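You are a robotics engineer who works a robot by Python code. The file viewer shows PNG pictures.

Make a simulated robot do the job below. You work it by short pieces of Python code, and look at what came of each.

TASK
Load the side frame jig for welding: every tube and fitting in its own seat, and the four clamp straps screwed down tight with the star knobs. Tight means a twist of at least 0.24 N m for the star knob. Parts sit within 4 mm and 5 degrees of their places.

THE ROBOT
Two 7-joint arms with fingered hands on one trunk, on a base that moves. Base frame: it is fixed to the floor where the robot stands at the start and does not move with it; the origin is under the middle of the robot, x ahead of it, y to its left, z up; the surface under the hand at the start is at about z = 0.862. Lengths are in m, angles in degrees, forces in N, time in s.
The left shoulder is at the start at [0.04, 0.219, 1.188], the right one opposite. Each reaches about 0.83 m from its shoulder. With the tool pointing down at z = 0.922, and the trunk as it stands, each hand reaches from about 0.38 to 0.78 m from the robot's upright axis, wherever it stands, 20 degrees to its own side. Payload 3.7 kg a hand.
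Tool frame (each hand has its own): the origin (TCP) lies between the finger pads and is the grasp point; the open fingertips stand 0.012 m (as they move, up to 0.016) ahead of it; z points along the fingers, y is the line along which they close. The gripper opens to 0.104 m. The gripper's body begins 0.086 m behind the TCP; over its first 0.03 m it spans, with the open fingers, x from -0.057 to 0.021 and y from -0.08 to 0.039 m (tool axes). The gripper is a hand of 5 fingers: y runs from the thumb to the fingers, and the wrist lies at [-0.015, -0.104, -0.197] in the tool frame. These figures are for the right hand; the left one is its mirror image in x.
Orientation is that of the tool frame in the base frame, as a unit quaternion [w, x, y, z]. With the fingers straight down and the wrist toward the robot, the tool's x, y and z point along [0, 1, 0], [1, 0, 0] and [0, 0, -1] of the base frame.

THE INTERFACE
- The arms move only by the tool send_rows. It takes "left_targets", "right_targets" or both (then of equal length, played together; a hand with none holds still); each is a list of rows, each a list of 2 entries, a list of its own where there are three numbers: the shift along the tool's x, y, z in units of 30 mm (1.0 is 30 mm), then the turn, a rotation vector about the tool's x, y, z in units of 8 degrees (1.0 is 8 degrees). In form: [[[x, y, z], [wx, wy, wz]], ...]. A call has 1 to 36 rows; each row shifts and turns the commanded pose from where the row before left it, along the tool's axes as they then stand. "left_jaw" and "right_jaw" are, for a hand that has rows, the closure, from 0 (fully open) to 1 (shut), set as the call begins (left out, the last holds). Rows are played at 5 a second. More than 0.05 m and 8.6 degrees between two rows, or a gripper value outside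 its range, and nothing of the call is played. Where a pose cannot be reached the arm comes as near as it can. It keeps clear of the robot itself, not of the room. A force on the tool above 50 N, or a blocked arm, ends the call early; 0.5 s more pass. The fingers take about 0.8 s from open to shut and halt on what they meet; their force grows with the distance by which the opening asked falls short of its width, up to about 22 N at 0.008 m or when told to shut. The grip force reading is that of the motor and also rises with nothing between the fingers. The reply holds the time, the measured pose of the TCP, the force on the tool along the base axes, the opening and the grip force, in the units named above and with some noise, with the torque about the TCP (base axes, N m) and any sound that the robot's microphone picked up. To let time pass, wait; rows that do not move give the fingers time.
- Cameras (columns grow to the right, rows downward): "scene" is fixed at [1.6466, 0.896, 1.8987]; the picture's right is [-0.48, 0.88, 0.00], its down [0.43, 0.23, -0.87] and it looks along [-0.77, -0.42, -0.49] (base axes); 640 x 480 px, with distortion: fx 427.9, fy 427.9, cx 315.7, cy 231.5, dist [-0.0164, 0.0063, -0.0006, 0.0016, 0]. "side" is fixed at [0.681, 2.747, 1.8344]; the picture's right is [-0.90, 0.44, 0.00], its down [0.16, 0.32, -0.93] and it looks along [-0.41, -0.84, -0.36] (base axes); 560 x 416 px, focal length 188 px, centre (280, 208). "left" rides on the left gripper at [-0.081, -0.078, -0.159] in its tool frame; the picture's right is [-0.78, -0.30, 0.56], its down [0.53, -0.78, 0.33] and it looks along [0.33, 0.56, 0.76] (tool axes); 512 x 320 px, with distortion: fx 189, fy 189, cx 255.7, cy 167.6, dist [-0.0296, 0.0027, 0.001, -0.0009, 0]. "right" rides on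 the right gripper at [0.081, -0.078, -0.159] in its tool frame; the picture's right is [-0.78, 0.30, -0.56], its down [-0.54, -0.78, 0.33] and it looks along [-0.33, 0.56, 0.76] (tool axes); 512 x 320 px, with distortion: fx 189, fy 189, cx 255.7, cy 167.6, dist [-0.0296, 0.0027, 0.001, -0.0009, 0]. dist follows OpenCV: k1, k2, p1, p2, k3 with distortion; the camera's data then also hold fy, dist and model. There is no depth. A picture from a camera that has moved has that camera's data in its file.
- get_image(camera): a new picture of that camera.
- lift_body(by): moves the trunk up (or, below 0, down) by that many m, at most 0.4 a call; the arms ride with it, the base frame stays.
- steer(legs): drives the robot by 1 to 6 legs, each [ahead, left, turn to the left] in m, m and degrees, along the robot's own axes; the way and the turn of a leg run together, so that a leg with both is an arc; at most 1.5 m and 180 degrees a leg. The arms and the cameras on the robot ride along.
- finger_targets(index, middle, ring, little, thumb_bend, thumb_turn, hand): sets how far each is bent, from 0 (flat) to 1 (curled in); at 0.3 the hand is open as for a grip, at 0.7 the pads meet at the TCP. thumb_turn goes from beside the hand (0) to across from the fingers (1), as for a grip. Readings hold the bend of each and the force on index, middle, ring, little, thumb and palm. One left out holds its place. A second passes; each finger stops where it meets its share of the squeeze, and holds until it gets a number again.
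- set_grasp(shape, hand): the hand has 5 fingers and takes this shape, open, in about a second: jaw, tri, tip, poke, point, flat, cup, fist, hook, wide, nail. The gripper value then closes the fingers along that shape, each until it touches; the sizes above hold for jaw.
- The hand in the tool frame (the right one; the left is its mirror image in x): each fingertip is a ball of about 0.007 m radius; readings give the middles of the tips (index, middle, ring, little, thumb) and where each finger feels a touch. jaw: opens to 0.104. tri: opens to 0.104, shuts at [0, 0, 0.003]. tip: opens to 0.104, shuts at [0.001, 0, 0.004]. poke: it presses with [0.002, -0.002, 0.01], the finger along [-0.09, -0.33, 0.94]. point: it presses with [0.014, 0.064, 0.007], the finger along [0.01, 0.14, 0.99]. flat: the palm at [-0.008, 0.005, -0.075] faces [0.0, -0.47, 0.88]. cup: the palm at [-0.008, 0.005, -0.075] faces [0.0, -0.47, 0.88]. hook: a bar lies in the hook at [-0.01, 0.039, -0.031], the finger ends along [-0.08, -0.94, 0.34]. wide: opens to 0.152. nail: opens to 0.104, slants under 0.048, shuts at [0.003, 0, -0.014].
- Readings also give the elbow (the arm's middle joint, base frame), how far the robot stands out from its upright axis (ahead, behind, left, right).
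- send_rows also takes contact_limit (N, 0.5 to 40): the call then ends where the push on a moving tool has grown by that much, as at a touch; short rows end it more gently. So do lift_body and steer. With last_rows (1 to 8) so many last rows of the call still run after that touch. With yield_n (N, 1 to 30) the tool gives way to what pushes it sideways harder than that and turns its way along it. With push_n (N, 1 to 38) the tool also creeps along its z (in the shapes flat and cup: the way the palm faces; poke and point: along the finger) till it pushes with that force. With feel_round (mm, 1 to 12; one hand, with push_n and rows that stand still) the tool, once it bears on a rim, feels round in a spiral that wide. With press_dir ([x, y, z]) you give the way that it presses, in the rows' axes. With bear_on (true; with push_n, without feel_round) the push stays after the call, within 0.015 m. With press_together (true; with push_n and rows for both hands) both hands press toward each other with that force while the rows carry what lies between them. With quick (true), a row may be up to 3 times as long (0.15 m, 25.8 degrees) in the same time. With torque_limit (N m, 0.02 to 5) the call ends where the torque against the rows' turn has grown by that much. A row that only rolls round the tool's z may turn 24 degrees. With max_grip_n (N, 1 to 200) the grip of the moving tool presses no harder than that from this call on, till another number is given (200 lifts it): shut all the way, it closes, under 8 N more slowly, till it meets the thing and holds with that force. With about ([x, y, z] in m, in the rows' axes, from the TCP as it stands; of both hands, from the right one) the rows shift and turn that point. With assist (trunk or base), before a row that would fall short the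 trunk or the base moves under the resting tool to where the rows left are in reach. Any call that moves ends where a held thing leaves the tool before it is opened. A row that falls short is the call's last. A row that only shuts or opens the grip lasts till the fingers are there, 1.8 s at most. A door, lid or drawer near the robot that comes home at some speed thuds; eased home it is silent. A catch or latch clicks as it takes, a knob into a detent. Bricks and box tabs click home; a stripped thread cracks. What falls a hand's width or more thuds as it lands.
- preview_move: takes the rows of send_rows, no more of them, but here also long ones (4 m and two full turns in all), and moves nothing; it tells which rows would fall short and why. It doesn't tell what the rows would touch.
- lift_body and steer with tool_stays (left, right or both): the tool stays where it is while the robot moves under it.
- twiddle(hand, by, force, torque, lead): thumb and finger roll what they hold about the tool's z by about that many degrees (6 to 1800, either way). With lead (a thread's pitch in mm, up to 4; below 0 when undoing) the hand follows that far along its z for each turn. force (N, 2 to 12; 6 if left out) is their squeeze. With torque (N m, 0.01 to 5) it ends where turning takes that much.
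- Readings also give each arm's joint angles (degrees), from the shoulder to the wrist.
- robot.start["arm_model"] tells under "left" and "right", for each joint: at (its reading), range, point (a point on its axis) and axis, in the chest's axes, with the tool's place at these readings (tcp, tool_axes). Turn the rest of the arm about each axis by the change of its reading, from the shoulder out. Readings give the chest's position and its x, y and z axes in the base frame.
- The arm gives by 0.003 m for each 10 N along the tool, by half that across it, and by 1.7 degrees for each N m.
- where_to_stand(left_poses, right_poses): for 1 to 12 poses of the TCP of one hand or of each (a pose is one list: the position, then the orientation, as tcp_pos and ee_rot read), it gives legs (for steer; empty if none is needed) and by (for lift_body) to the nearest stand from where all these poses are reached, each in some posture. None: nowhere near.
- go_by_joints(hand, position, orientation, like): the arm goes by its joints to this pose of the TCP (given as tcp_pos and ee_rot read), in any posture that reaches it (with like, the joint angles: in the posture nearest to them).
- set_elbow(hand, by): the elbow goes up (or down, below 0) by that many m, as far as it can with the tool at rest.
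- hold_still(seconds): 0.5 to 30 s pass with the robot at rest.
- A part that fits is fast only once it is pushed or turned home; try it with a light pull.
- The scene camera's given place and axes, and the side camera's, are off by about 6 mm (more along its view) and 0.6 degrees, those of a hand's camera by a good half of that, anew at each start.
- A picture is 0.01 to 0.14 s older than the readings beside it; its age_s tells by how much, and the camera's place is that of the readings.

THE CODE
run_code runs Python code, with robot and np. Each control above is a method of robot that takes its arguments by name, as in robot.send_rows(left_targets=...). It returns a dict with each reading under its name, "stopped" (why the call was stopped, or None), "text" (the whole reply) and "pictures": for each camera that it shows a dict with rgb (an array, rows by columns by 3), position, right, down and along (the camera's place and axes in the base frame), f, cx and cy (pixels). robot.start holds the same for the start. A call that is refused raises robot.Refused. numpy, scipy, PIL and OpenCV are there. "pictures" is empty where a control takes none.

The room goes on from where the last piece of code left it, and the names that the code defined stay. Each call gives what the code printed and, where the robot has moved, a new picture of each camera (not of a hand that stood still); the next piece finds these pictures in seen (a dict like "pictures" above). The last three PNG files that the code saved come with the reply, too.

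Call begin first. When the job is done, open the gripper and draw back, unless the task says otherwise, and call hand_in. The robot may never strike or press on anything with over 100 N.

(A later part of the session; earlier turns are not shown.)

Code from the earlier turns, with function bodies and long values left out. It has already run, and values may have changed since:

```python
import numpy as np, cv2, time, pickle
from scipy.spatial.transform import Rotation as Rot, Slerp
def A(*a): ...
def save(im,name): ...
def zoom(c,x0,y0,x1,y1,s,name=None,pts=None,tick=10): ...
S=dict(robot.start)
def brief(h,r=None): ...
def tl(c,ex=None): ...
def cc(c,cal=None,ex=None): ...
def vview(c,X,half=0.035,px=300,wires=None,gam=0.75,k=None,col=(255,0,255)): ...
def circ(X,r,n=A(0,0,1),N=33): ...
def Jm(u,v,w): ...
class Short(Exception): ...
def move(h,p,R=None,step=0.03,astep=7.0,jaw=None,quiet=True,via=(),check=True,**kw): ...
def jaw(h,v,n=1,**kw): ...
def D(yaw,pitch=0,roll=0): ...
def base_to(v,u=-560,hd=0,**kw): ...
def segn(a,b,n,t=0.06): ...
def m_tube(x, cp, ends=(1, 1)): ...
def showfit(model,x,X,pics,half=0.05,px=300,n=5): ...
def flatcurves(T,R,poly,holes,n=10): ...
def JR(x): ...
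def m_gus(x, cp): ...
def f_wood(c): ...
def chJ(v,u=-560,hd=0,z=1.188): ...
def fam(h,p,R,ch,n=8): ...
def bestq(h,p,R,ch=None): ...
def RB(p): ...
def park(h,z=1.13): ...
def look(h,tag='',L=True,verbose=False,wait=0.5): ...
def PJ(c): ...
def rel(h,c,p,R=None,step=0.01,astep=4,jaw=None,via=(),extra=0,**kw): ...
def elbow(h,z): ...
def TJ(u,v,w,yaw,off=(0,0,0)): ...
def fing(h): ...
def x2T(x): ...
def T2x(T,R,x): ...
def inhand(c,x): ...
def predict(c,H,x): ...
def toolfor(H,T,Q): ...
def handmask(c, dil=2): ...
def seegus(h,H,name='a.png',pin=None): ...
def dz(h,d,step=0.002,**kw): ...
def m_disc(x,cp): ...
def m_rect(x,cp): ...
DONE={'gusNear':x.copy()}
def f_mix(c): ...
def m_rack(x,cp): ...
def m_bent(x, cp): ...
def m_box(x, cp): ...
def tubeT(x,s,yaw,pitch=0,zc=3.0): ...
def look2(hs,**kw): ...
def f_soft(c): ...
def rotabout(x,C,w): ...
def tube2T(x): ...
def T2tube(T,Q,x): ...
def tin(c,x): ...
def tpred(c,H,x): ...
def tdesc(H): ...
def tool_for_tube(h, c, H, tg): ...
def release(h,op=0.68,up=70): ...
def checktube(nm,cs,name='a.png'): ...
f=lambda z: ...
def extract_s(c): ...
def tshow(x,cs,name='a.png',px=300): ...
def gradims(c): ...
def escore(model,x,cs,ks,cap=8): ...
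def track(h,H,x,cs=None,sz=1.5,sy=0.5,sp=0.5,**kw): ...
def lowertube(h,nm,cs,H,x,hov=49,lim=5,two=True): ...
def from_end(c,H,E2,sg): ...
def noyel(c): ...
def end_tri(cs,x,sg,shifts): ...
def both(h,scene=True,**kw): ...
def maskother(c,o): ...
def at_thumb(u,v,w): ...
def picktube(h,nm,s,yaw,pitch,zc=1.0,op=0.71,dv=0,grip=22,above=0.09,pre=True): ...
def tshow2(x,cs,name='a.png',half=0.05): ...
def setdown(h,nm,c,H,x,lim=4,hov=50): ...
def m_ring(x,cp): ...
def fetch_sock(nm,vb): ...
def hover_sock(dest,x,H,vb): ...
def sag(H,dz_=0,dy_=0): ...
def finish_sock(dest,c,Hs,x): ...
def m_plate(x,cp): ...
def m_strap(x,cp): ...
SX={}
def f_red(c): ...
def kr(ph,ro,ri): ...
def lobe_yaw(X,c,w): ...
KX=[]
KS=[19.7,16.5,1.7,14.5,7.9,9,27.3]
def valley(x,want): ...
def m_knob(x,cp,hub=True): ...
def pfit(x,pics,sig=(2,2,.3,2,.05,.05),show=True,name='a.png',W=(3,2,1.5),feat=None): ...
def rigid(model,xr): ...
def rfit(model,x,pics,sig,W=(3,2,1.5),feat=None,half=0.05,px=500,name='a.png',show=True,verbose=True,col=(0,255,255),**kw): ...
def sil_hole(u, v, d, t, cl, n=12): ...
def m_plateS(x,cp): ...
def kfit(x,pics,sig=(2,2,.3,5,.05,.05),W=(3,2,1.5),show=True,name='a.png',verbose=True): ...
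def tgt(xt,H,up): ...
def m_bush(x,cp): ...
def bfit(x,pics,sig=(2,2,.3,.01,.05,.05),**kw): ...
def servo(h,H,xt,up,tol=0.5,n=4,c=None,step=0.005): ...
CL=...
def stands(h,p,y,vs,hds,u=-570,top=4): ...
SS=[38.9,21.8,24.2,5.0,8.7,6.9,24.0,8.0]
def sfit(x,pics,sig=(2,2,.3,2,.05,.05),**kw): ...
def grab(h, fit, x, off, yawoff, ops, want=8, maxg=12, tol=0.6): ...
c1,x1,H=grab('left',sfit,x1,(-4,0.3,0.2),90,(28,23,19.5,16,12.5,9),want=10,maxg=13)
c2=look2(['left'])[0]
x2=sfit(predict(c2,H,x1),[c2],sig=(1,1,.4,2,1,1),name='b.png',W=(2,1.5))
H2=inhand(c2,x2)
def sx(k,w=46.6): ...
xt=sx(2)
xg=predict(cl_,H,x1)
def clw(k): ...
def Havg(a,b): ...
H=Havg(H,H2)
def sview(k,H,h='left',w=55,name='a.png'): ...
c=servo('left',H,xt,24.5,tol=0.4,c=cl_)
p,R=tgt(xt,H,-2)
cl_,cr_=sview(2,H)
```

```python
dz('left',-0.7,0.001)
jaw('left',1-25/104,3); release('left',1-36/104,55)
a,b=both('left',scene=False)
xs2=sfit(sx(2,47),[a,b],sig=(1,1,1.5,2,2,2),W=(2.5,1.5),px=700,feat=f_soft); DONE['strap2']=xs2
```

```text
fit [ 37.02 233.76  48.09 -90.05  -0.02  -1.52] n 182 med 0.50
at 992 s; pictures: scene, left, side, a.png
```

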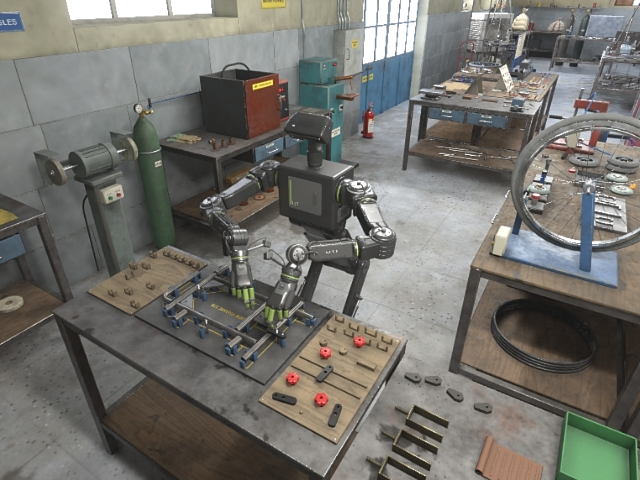

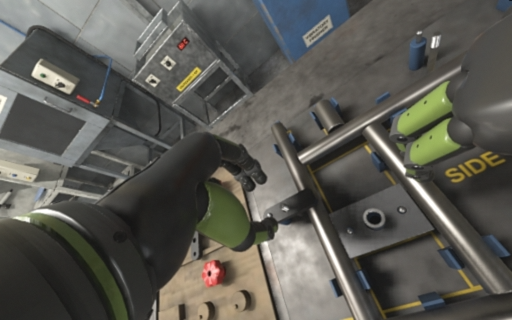

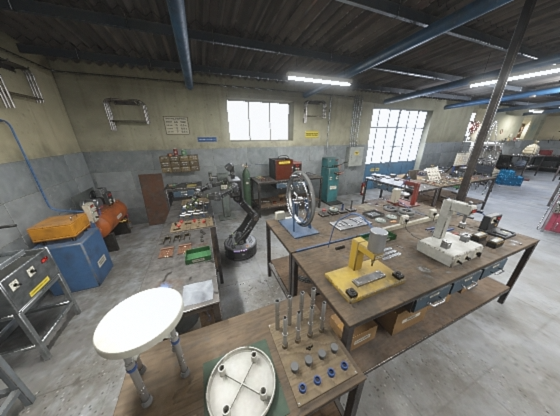

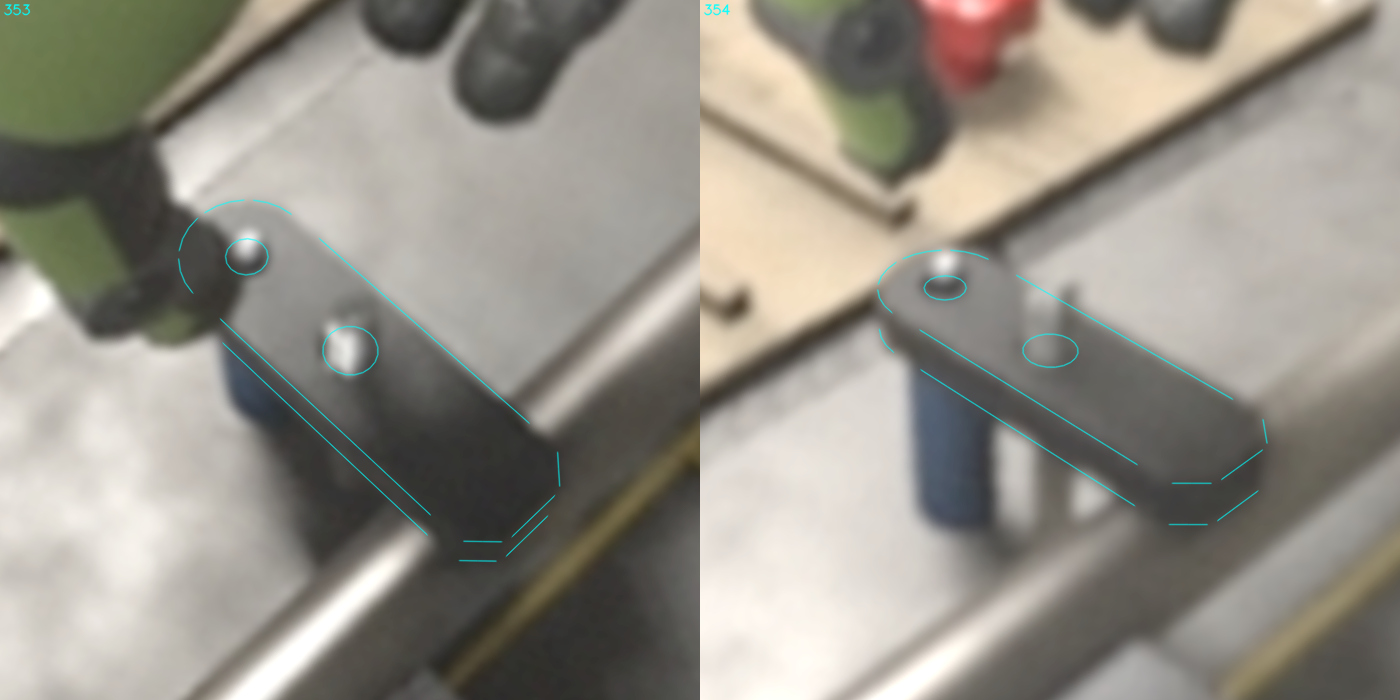

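```python
SS[7]=9.0
for k in SX: SX[k][6:]=SS
move('right',Jm(-60,0,150),D(40)); park('right')
move('left',Jm(40,260,130),D(10))
base_to(80,u=-572,hd=0)
x=SX['B']
move('left',Jm(x[0]-4,x[1],60),D(x[3]+90),jaw=1-40/104,via=[(Jm(x[0],x[1]-20,120),D(75))])
elbow('left',1.15)
c1,x1,H=grab('left',sfit,x,(-6,0.3,0.2),90,(28,23,19.5,16,12.5,9),want=10,maxg=13)
```

```text
base [-569.   80.] -0.9 None
elbow [0.4866, 0.4824, 1.141] [80.6, 27.0, -81.6, 46.8, 45.0, -96.4, 103.4]
fit [ 72.54 441.17  14.65  -5.07   0.    -0.  ] n 96 med 0.30
fit [ 73.32 441.03  14.8   -5.5    0.    -0.  ] n 90 med 0.29
err [ 0.2 -2.7 -1.7] [ 67.7 444.   13.4   0.1  -0.1  85.1]
fit [ 73.15 440.64  14.82  -5.42   0.    -0.  ] n 86 med 0.22
err [-0.3  0.5 -0.7] [ 66.7 440.3  14.3   0.   -0.   85.2]
28 0.0286 [0.0, 0.1, 0.0, 0.0, 0.1, 0.1]
23 0.0209 [0.6, 1.4, 0.0, 0.0, 1.7, 0.0]
19.5 0.0209 [1.2, 2.2, 0.0, 0.1, 3.4, 0.0]
16 0.0182 [3.2, 4.9, 0.0, 0.0, 8.0, 0.1]
12.5 0.0183 [5.3, 6.6, 0.0, 0.0, 12.2, 0.1]
[[-0.0078, 0.0115, 0.0032], [0.0089, 0.0111, 0.004], None, None, [0.0001, -0.0103, 0.0027]]
fit [ 73.2  440.76  14.89  -3.87   0.    -0.  ] n 45 med 0.14
[-6.3   1.05 -0.49] [ 66.8 440.2  14.4   0.1  -0.1  85.2]
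at 1014 s; pictures: scene, right, left, side, b.png, a.png
```

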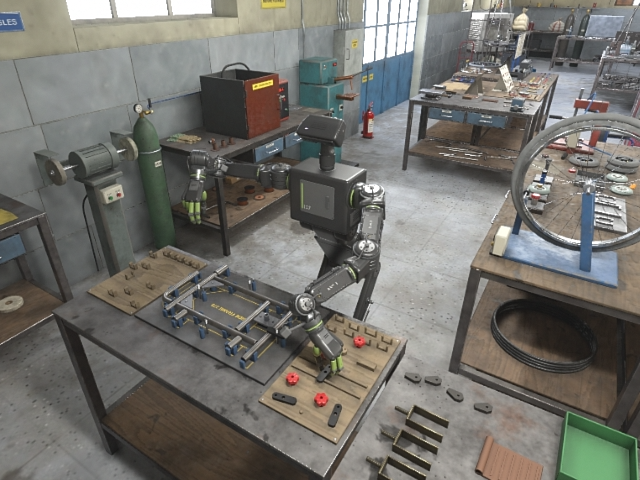

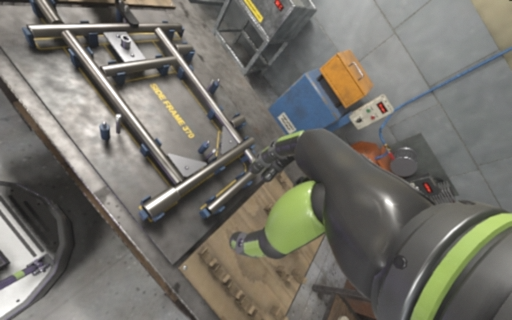

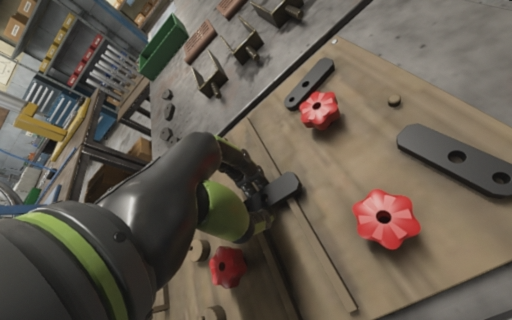

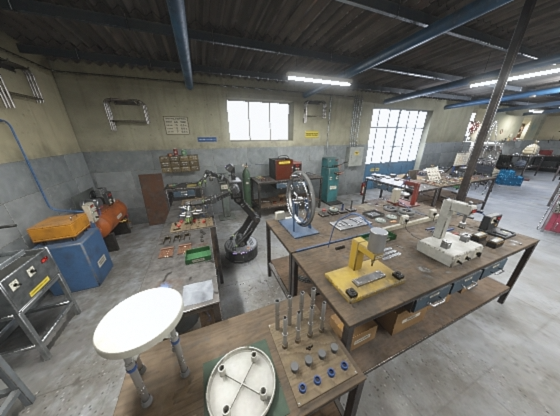

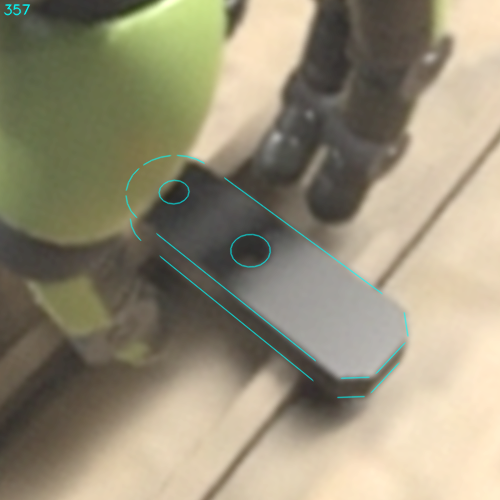

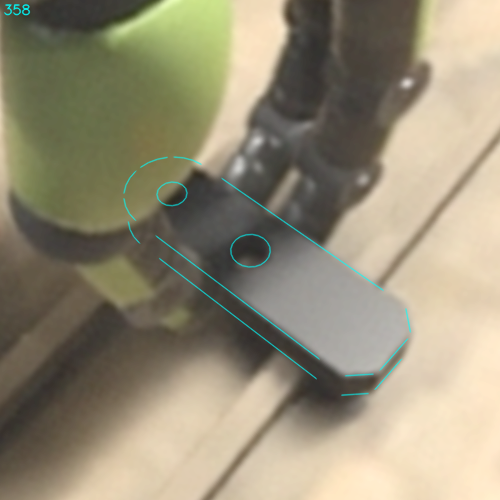

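```python
r=dz('left',60,0.008); print(brief('left'),S['left_finger forces'])
c2=look2(['left'])[0]; x2=sfit(predict(c2,H,x1),[c2],sig=(1,1,.4,2,1,1),name='b.png',W=(2,1.5)); H2=inhand(c2,x2); print(np.round(H2[0]*1000,2),np.round(predict(c2,H,x1)[:6],2))
H=Havg(H,H2)
move('left',Jm(-20,300,150),D(0),via=[(Jm(50,400,130),D(70))])
base_to(-280,u=-580,hd=0)
xt=sx(4,47.6); p,R=tgt(xt,H,45)
move('left',p,R,via=[(p+A(0,0,0.04),R)])
cl_,cr_=sview(4,H,w=65)
```

```text
left p=[0.7924 0.4859 0.9381] z=[ 0.     0.002 -1.   ] y=[0.144 0.99  0.002] F=[-0.1, -0.2, -1.0] T=[-0.03, 0.0, 0.02] open=0.0181 grip=12.6 stop=None [4.9, 6.8, 0.0, 0.1, 11.8, 0.0]
fit [ 71.96 439.94  76.    -4.27  -0.56   0.52] n 62 med 0.41
[-6.33  0.66 -0.38] [ 71.96 440.34  76.11  -3.95  -0.02  -0.  ]
base [-583. -281.] -0.8 None
27 [  -4.3  -160.4    91.09  -89.8     0.08    0.03] left p=[ 0.6862 -0.1028  0.9529] z=[-0.003 -0.006 -1.   ] y=[ 0.997 -0.071 -0.003] F=[-0.7, -0.2, -1.2] T=[0.04, -0.02, 0.02] open=0.0174 grip=13.1 stop=None
at 1025 s; pictures: scene, right, left, side, b.png, a.png
```

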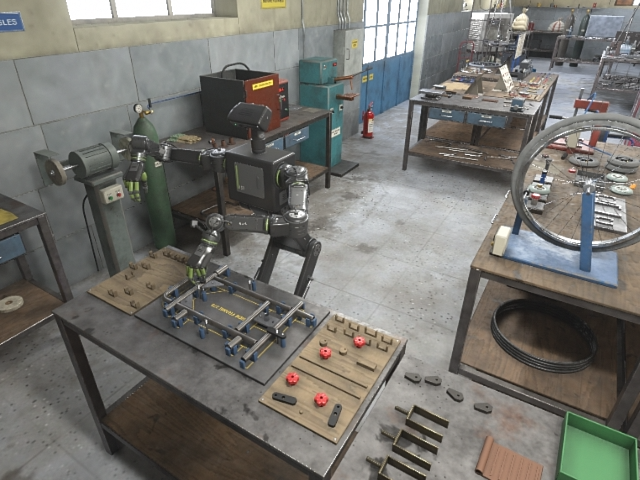

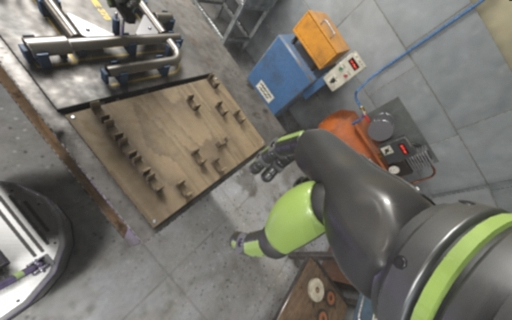

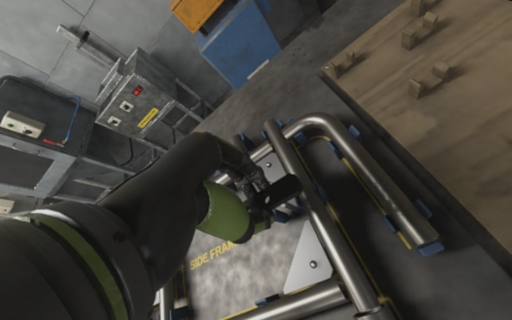

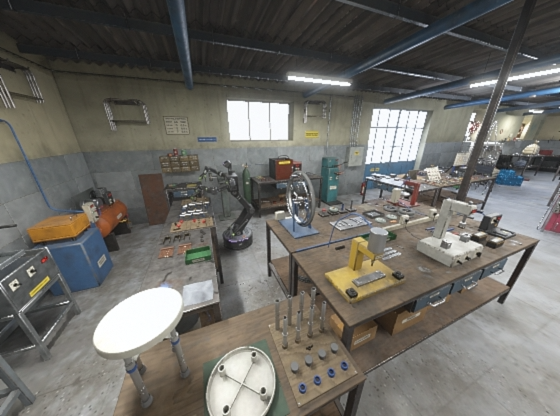

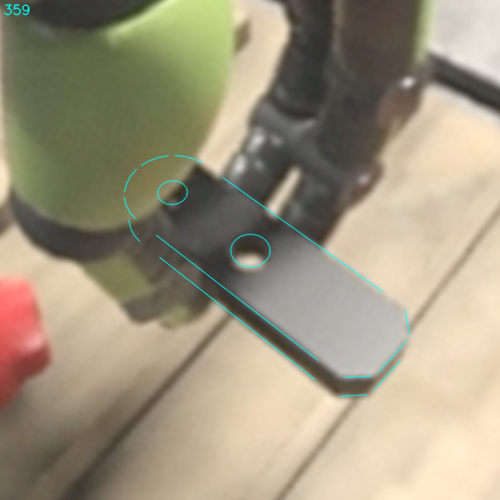

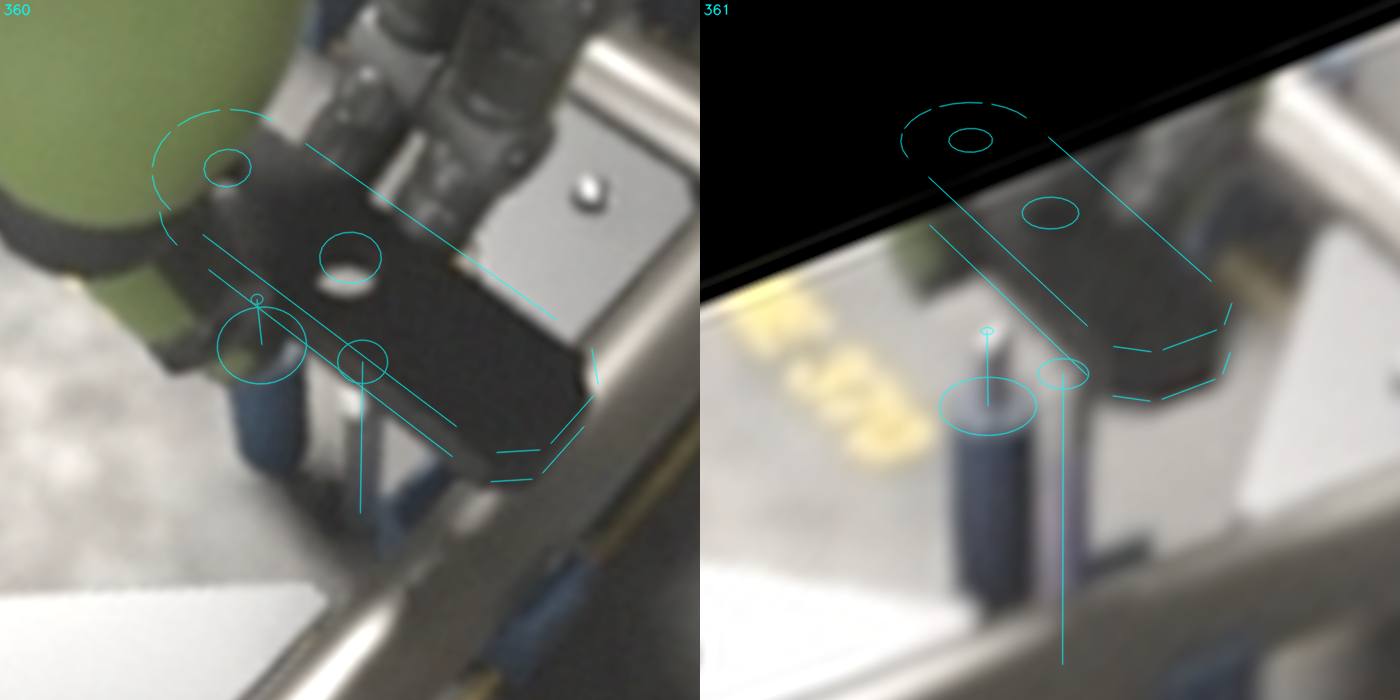

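```python
x3=sfit(predict(cl_,H,xt),[cl_],sig=(1.5,1.5,.4,2,1,1),W=(3,2,1.5),feat=f_soft,px=600); H3=inhand(cl_,x3); print(np.round(H3[0]*1000,2),S['left_touch'],np.round(np.array(S['left_fingertips'])[[0,1,4]]*1000,1).tolist(),np.round(c2['tips'][[0,1,4]]*1000,1).tolist())
save(np.hstack([zoom(q,230,160,320,240,7) for q in (c2,cl_)]),'b.png')
```

```text
fit [  -4.6  -160.46   90.98  -91.88   -1.3    -0.35] n 57 med 0.60
[-6.38  0.56 -0.33] [[-0.0091, 0.0114, 0.0028], [0.0088, 0.0105, 0.0027], None, None, [0.0001, -0.0114, 0.0026]] [[-8.6, 14.7, 2.8], [9.4, 14.2, 2.8], [0.1, -15.8, 3.0]] [[-8.2, 16.2, 4.4], [9.0, 15.1, 3.6], [0.1, -15.8, 3.0]]
at 1025 s; pictures: a.png, b.png
```

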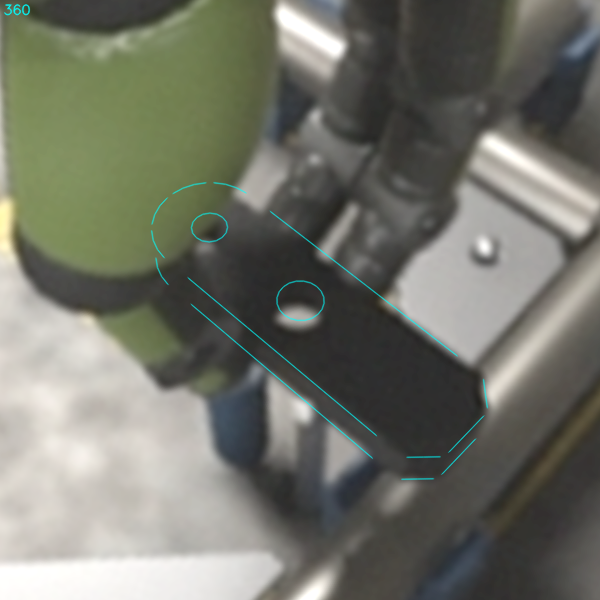

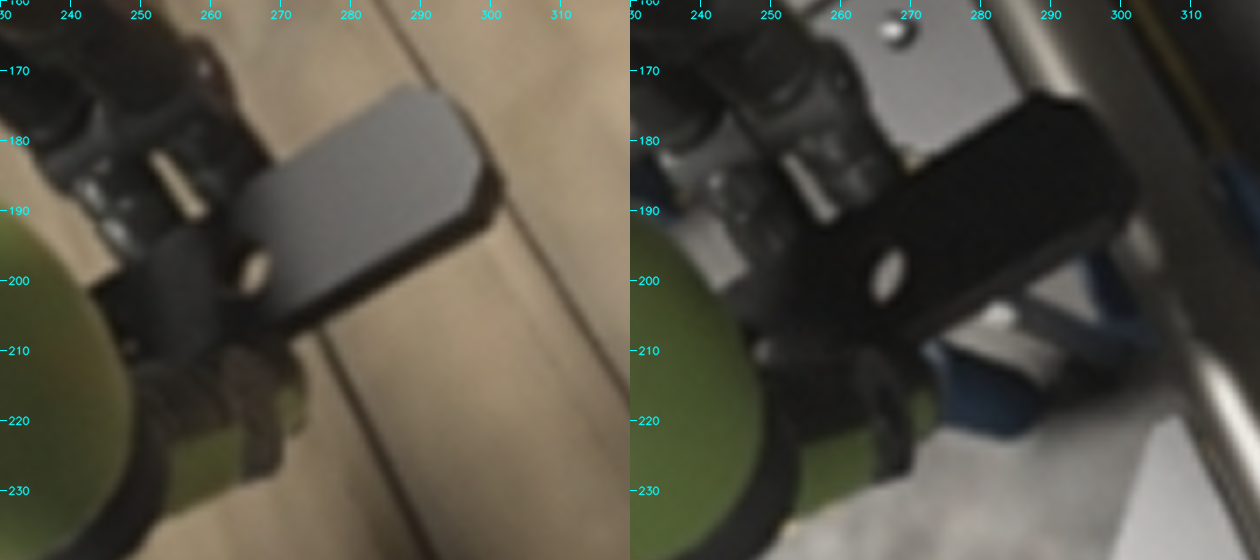

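```python
xg=predict(cl_,H,xt); xg[0]-=0.8; xg[3]-=1.0; H=inhand(cl_,xg)
c=servo('left',H,xt,24.5,tol=0.45,c=cl_,n=5)
xg=predict(c,H,xt); save(vview(c,Jm(*xg[:3]),0.055,600,m_strap(xg,cc(c)['position']),col=(0,255,255))[0],'b.png')
p,R=tgt(xt,H,-2); r=rel('left',c,p,R,step=0.0015,contact_limit=3)
cl_,cr_=sview(4,H)
```

```text
27 [  -5.1  -160.4    91.09  -90.8     0.08    0.03]
17 [  -1.29 -161.99   72.84  -90.46   -0.02   -0.04]
18 [  -2.22 -161.73   72.99  -89.93   -0.08   -0.02]
STOP stopped in row 19 (left hand): the force on the tool changed by as much as was asked; the commanded pose now lies on the row's line, as far along as the tool got
18 [  -2.32 -161.48   49.1   -89.95   -0.08   -0.03] left p=[ 0.6873 -0.104   0.9113] z=[-0.004 -0.004 -1.   ] y=[ 0.999 -0.054 -0.004] F=[0.3, -0.7, 0.6] T=[-0.03, -0.01, 0.01] open=0.0175 grip=13.1 stop=None
at 1032 s; pictures: scene, left, side, b.png, a.png
```

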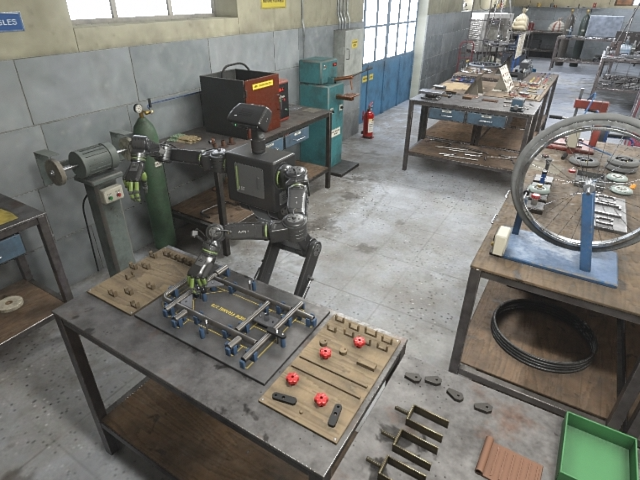

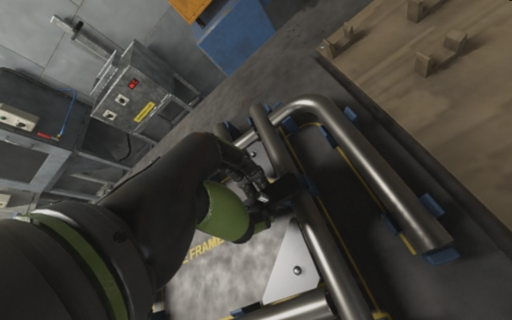

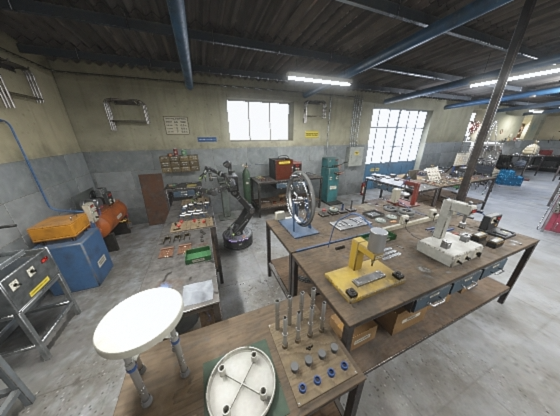

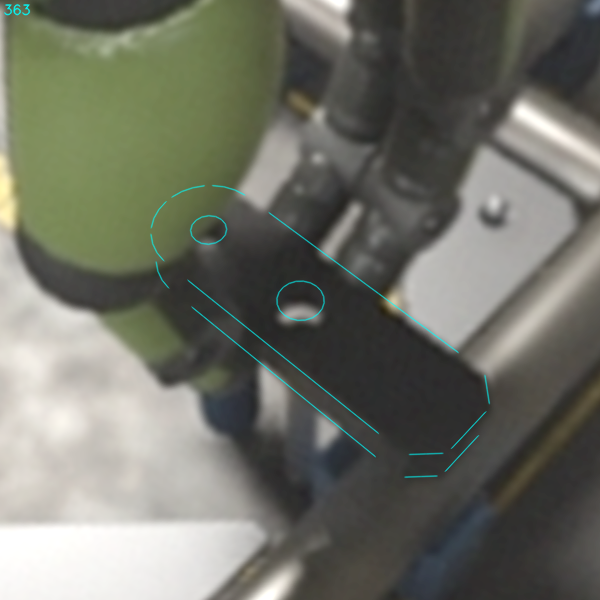

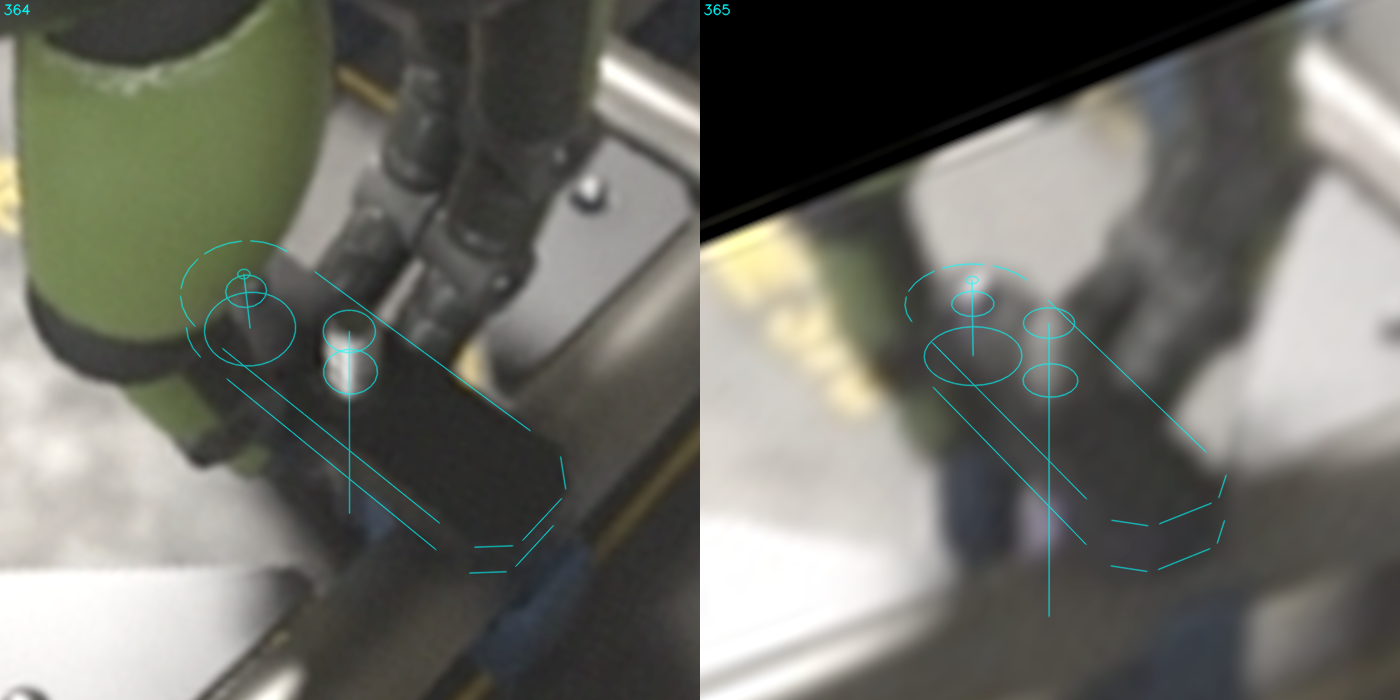

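```python
dz('left',-0.5,0.001)
jaw('left',1-25/104,3); release('left',1-36/104,55)
a,b=both('left',scene=False)
SS[7]=9.6
xs4=sfit(sx(4,48),[a,b],sig=(1,1,1.5,2,2,2),W=(2.5,1.5),px=700,feat=f_soft); DONE['strap4']=xs4
print(KX[3][:4],KX[2][:4])
for nm,h,p,y,vs,hds in [('K4','left',(168,483,21),34,(200,260),(0,-10)),('K4','left',(168,483,21),-26,(200,300),(0,-15))]:
    print(nm,h,y,stands(h,p,y,vs,hds,u=-566,top=3))
```

```text
fit [  -1.87 -161.52   47.26  -89.22   -0.1    -2.01] n 157 med 0.31
[168.5608 482.8326  24.8188   4.4961] [148.9937 370.517   24.7941   5.9577]
K4 left 34 [(47, 200, -10, [82, 36, -97, 49, 57, -60, 71]), (47, 260, -10, [82, 30, -97, 49, 55, -64, 76]), (19, 200, 0, [80, 12, -94, 21, 62, -54, 56])]
K4 left -26 [(52, 300, -15, [65, 42, -60, 54, 71, -52, -5]), (44, 200, -15, [64, 48, -58, 46, 83, -52, -23])]
at 1038 s; pictures: scene, left, side, a.png
```

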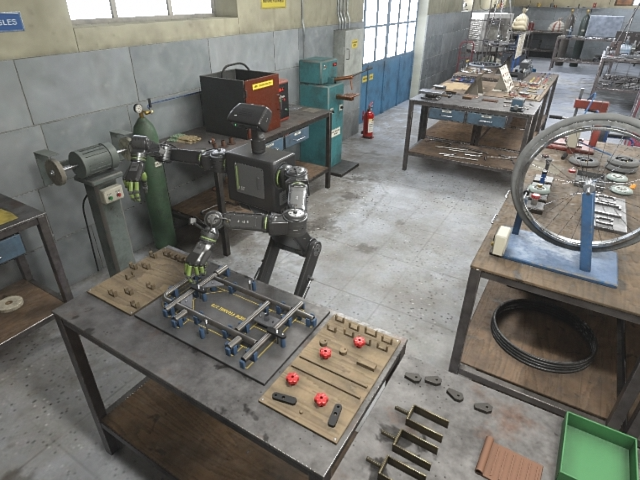

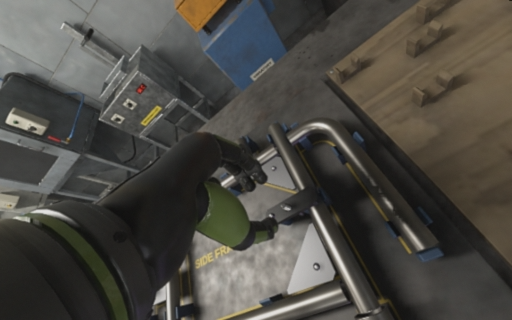

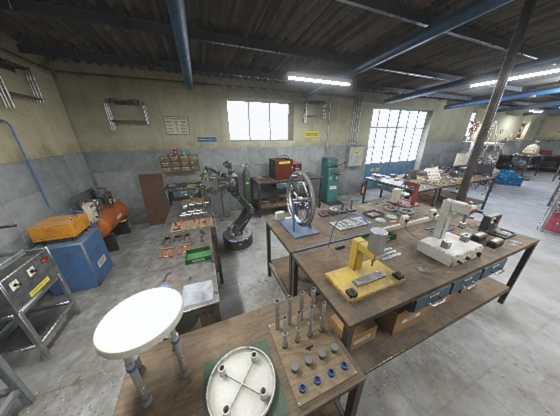

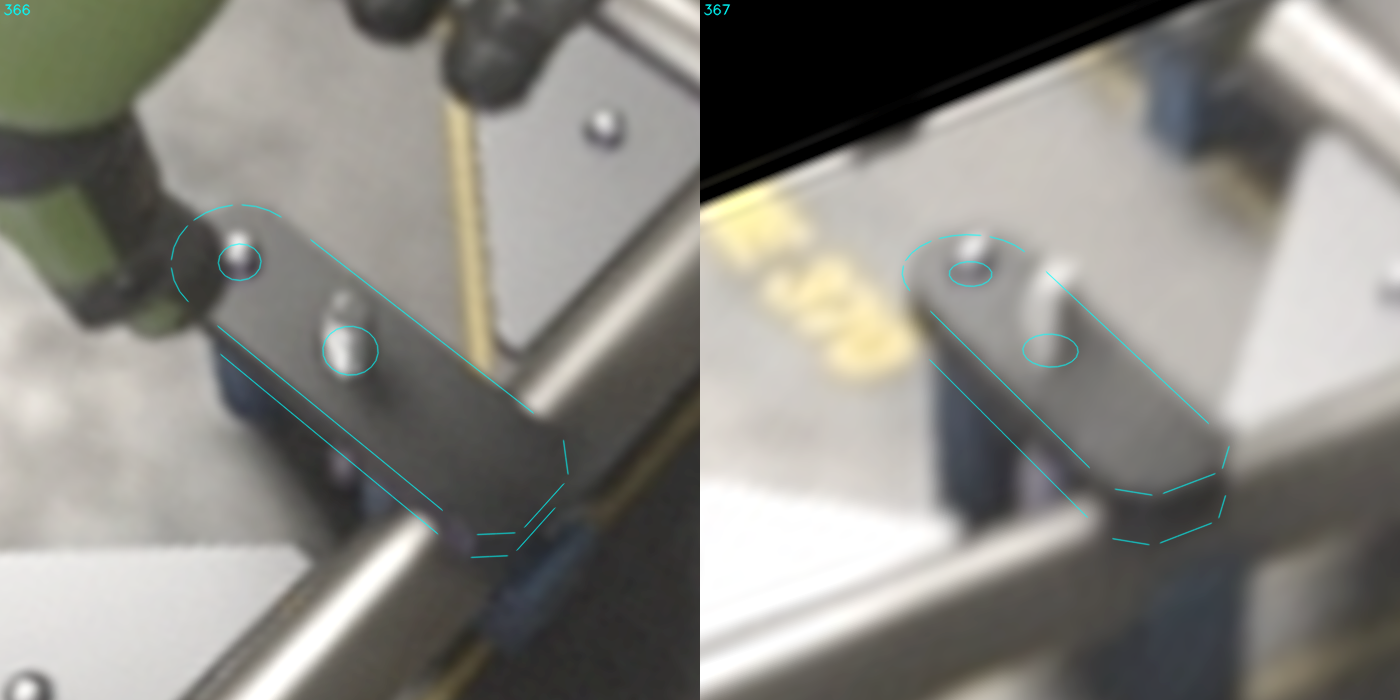

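```python
move('left',Jm(-30,-120,150),D(0))
base_to(280,u=-568,hd=0); base_to(280,u=-568,hd=-15)
x=KX[3].copy(); y=valley(x,-26)
move('left',Jm(x[0],x[1],70),D(y),jaw=0.5,via=[(Jm(x[0]-20,x[1]-20,130),D(y))])
print(S['left_joint angles'])
x[3]=y-30
c1,x1,H=grab('left',kfit,x,(0,0,-4.0),30,(40,35,31.5,28,24.5,21),want=8,maxg=11,tol=0.8)
```

```text
base [-570.  275.] -0.5 None
base [-574.  274.] -15.0 None
[75.6, 47.0, -71.7, 55.2, 80.5, -53.9, -4.7]
fit [168.92 483.53  24.59 -56.43  -0.03  -0.  ] n 108 med 0.27
fit [168.29 482.51  24.43 -55.99  -0.03  -0.01] n 80 med 0.28
err [-1.5 -1.4 -0.1] [170.3 483.2  20.4  -0.3  -0.3 -26.7]
fit [169.04 483.22  24.3  -56.14  -0.03  -0.01] n 73 med 0.34
err [ 0.1 -0.  -0.3] [169.  483.1  20.   -0.2  -0.2 -26.7]
40 0.0397 [0.0, 0.0, 0.0, 0.0, 0.0, 0.0]
35 0.0352 [0.0, 0.0, 0.0, 0.0, 0.0, 0.0]
31.5 0.0312 [2.3, 2.7, 0.0, 0.0, 4.8, 0.0]
28 0.0303 [3.0, 3.9, 0.0, 0.0, 6.8, 0.0]
24.5 0.0303 [4.2, 5.4, 0.0, 0.0, 9.6, 0.1]
[[-0.0094, 0.0172, 0.0038], [0.0088, 0.016, 0.0038], None, None, [0.0001, -0.0174, 0.0028]]
fit [169.79 482.94  24.25 -52.82  -0.03  -0.01] n 47 med 0.18
[ 0.45  0.61 -4.3 ] [169.1 482.8  19.9  -0.2  -0.2 -26.7]
at 1058 s; pictures: scene, right, left, side, b.png, a.png
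```

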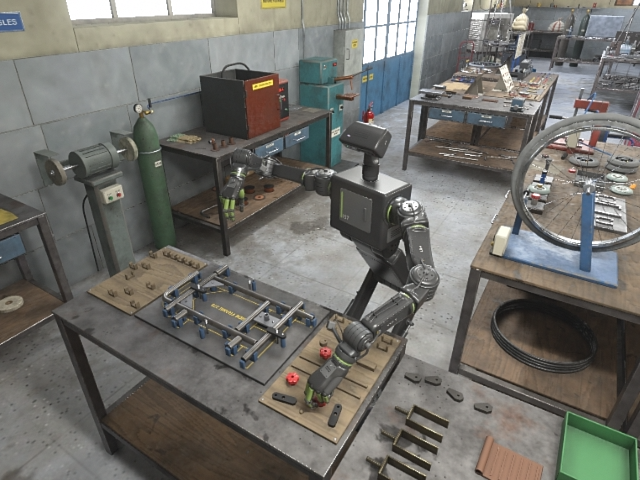

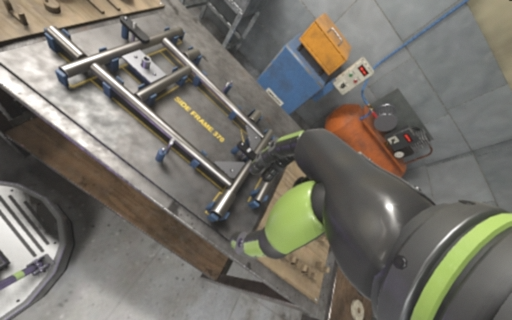

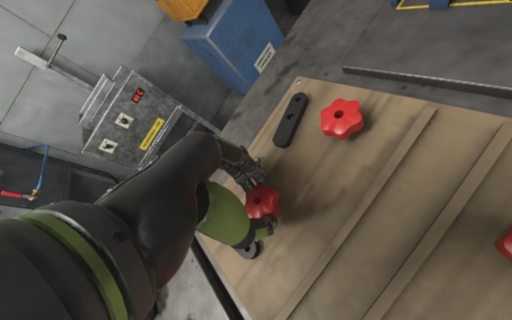

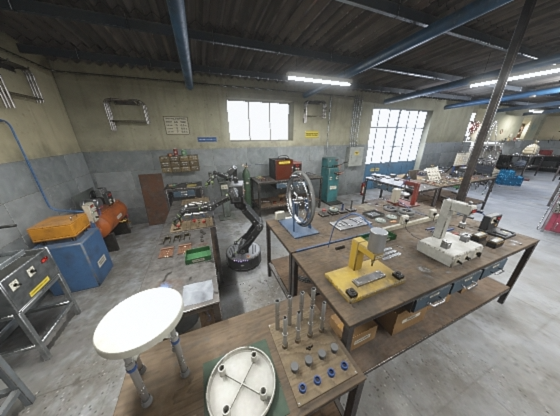

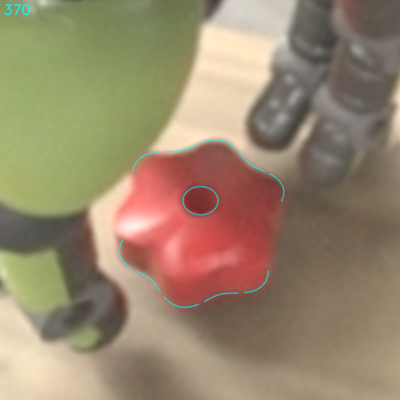

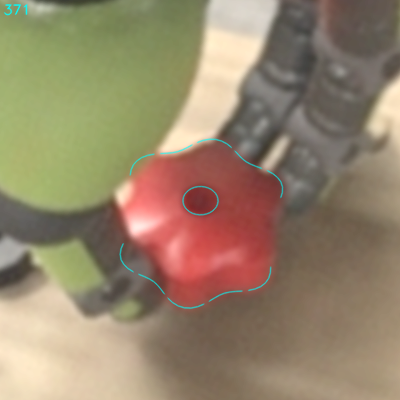

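```python
r=dz('left',60,0.008); print(brief('left'),S['left_finger forces'])
c2=look2(['left'])[0]; x2=kfit(predict(c2,H,x1),[c2],sig=(1,1,.4,3,1.5,1.5),name='b.png',W=(2,1.5)); H2=inhand(c2,x2); print(np.round(H2[0]*1000,2),np.round(predict(c2,H,x1)[:6],2))
move('left',Jm(80,450,150),D(-15))
for v,u,hd in [(0,-575,0),(100,-575,0),(100,-575,-15),(0,-575,-15),(200,-575,-15)]:
    print(v,hd,[(y,(bestq('left',Jm(38,234,75),D(y),chJ(v,u,hd)) or [None])[0]) for y in (90,60,0,-60,-90,-120)])
```

```text
left p=[0.8965 0.5222 0.9423] z=[ 0.001 -0.006 -1.   ] y=[ 0.865 -0.501  0.004] F=[-0.1, 0.6, -0.1] T=[-0.03, -0.03, 0.0] open=0.0304 grip=10.7 stop=None [4.6, 5.6, 0.1, 0.0, 10.3, 0.0]
fit [169.6  484.26  84.   -52.68   0.28   0.14] n 48 med 0.23
[ 1.1   0.6  -4.25] [169.31 483.67  84.06 -52.8   -0.04  -0.11]
0 0 [(90, 23), (60, 31), (0, 56), (-60, 54), (-90, 27), (-120, None)]
100 0 [(90, 19), (60, 29), (0, 52), (-60, 56), (-90, 37), (-120, None)]
100 -15 [(90, 19), (60, 26), (0, 43), (-60, 60), (-90, 45), (-120, 27)]
0 -15 [(90, 20), (60, 27), (0, 43), (-60, 57), (-90, 39), (-120, 20)]
200 -15 [(90, 17), (60, 25), (0, 45), (-60, 61), (-90, 50), (-120, 30)]
at 1062 s; pictures: scene, left, side, b.png
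```

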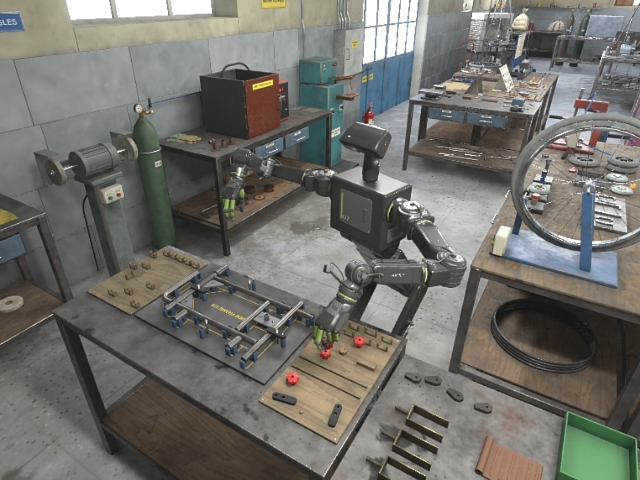

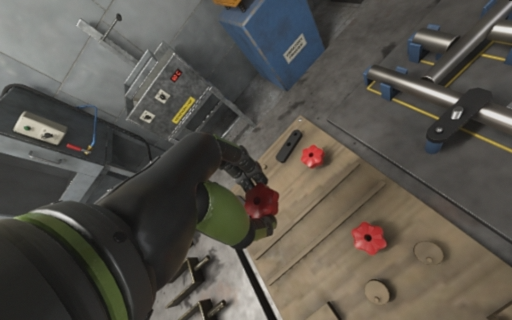

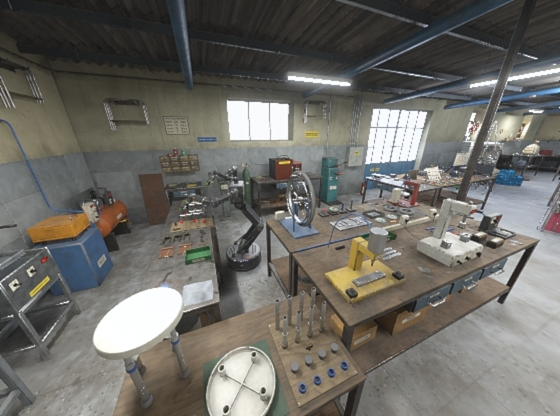

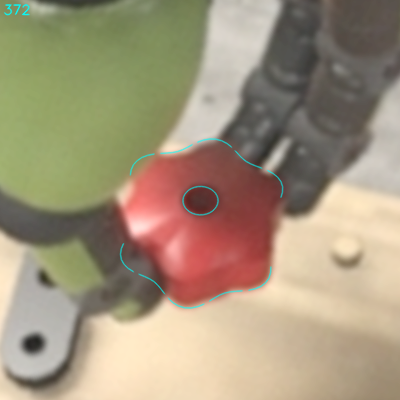

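```python
H=Havg(H,H2)
base_to(130,u=-575,hd=-15)
def kx(k,w,H,yaw):
    R=D(yaw); x=T2x(Jm(*CL[k]['stud'],w),R@H[1],np.array([0,0,0,0,0,0,*KS])); x[4:6]=0; return x
def hubw(x):
    T,Q=x2T(x); return [circ(T-Q[:,2]*0.0273,0.009,Q[:,2]),np.array([T,T-Q[:,2]*0.0273])]
def kview(k,H,h='left',w=72,name='a.png',fit=False):
    a,b=both(h,scene=False); xg=predict(a,H,np.array([0,0,0,0,0,0,*KS])); print(a['nl'],b['nl'],np.round(xg[:6],2),brief(h))
    save(np.hstack([vview(q,Jm(xg[0],xg[1],w),0.045,700,m_knob(xg,cc(q)['position'])+hubw(xg)+clw(k)[:1],col=(0,255,255))[0] for q in (a,b)]),name); return a,b,xg
xt=kx(2,87.8,H,0); p,R=tgt(xt,H,10)
move('left',p,R,via=[(p+A(0,0,0.04),R)])
move('right',Jm(-70,30,60),D(45),via=[(Jm(-120,-120,160),D(10)),(Jm(-70,20,130),D(45))])
cl_,cr_,xg=kview(2,H,w=78)
```

```text
base [-570.  131.] -15.1 None
102 72 [ 37.38 236.52  97.72 -26.13  -0.05  -0.09] left p=[0.7518 0.2838 0.9563] z=[ 0.001 -0.004 -1.   ] y=[ 0.998 -0.059  0.002] F=[-0.3, 0.1, -0.7] T=[0.02, 0.0, -0.03] open=0.0298 grip=10.7 stop=None
at 1070 s; pictures: scene, right, left, side, a.png
```

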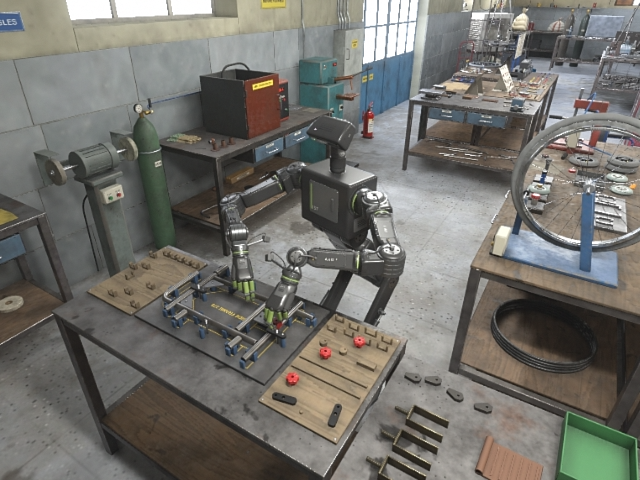

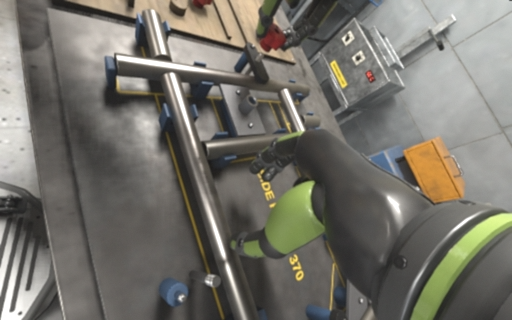

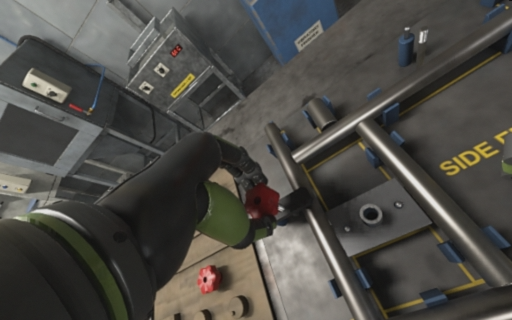

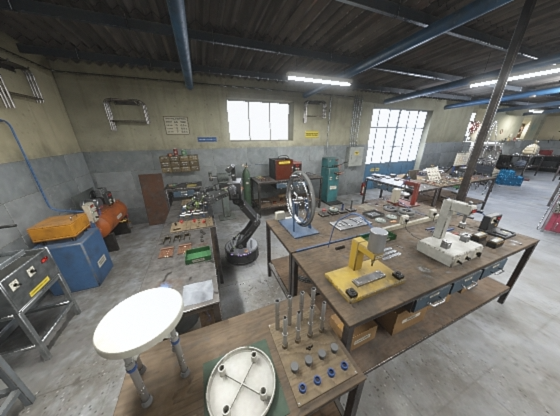

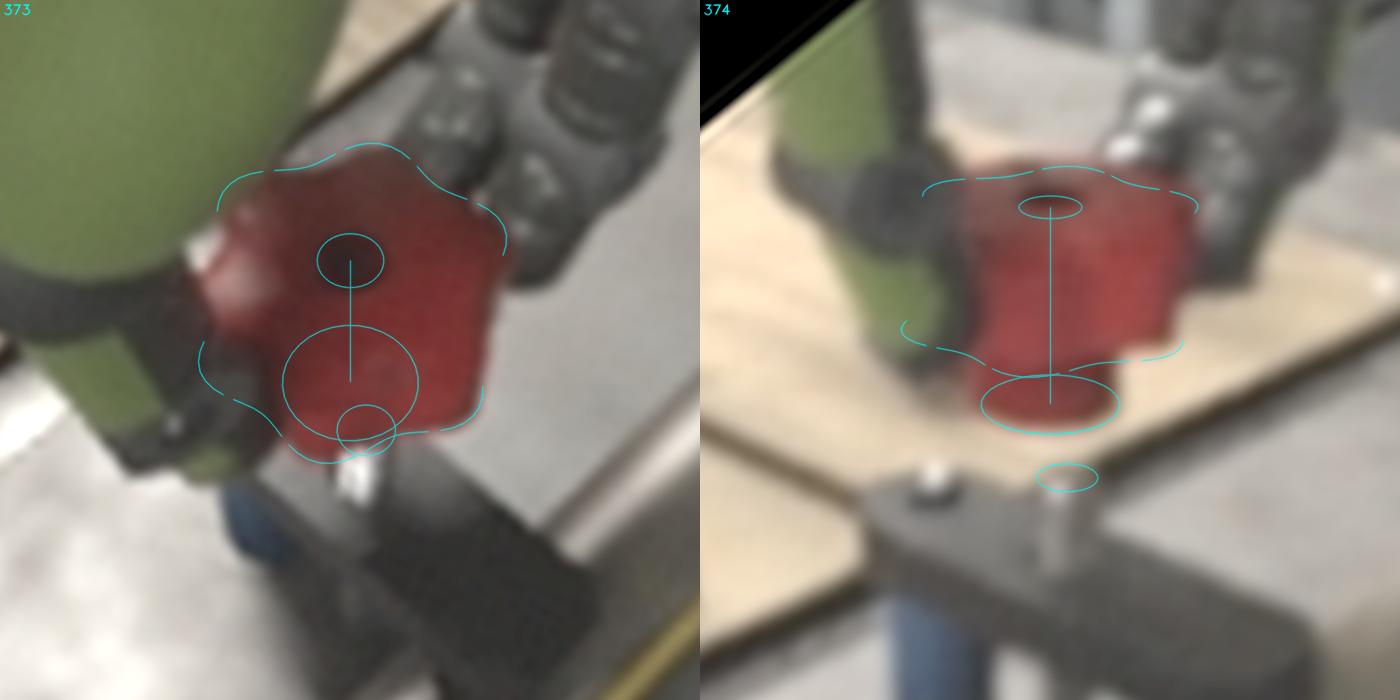

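```python
x3=kfit(xg,[cl_,cr_],sig=(1,1,1.5,3,1.5,1.5),W=(2.5,1.5),name='b.png'); H3=inhand(cl_,x3); print(np.round(H3[0]*1000,2))
move('right',Jm(-90,-30,150),D(30)); park('right')
```

```text
fit [ 37.09 236.08  98.78 -28.43  -0.7   -0.3 ] n 61 med 0.38
[ 0.33  0.32 -5.33]
at 1075 s; pictures: scene, right, side, b.png
```

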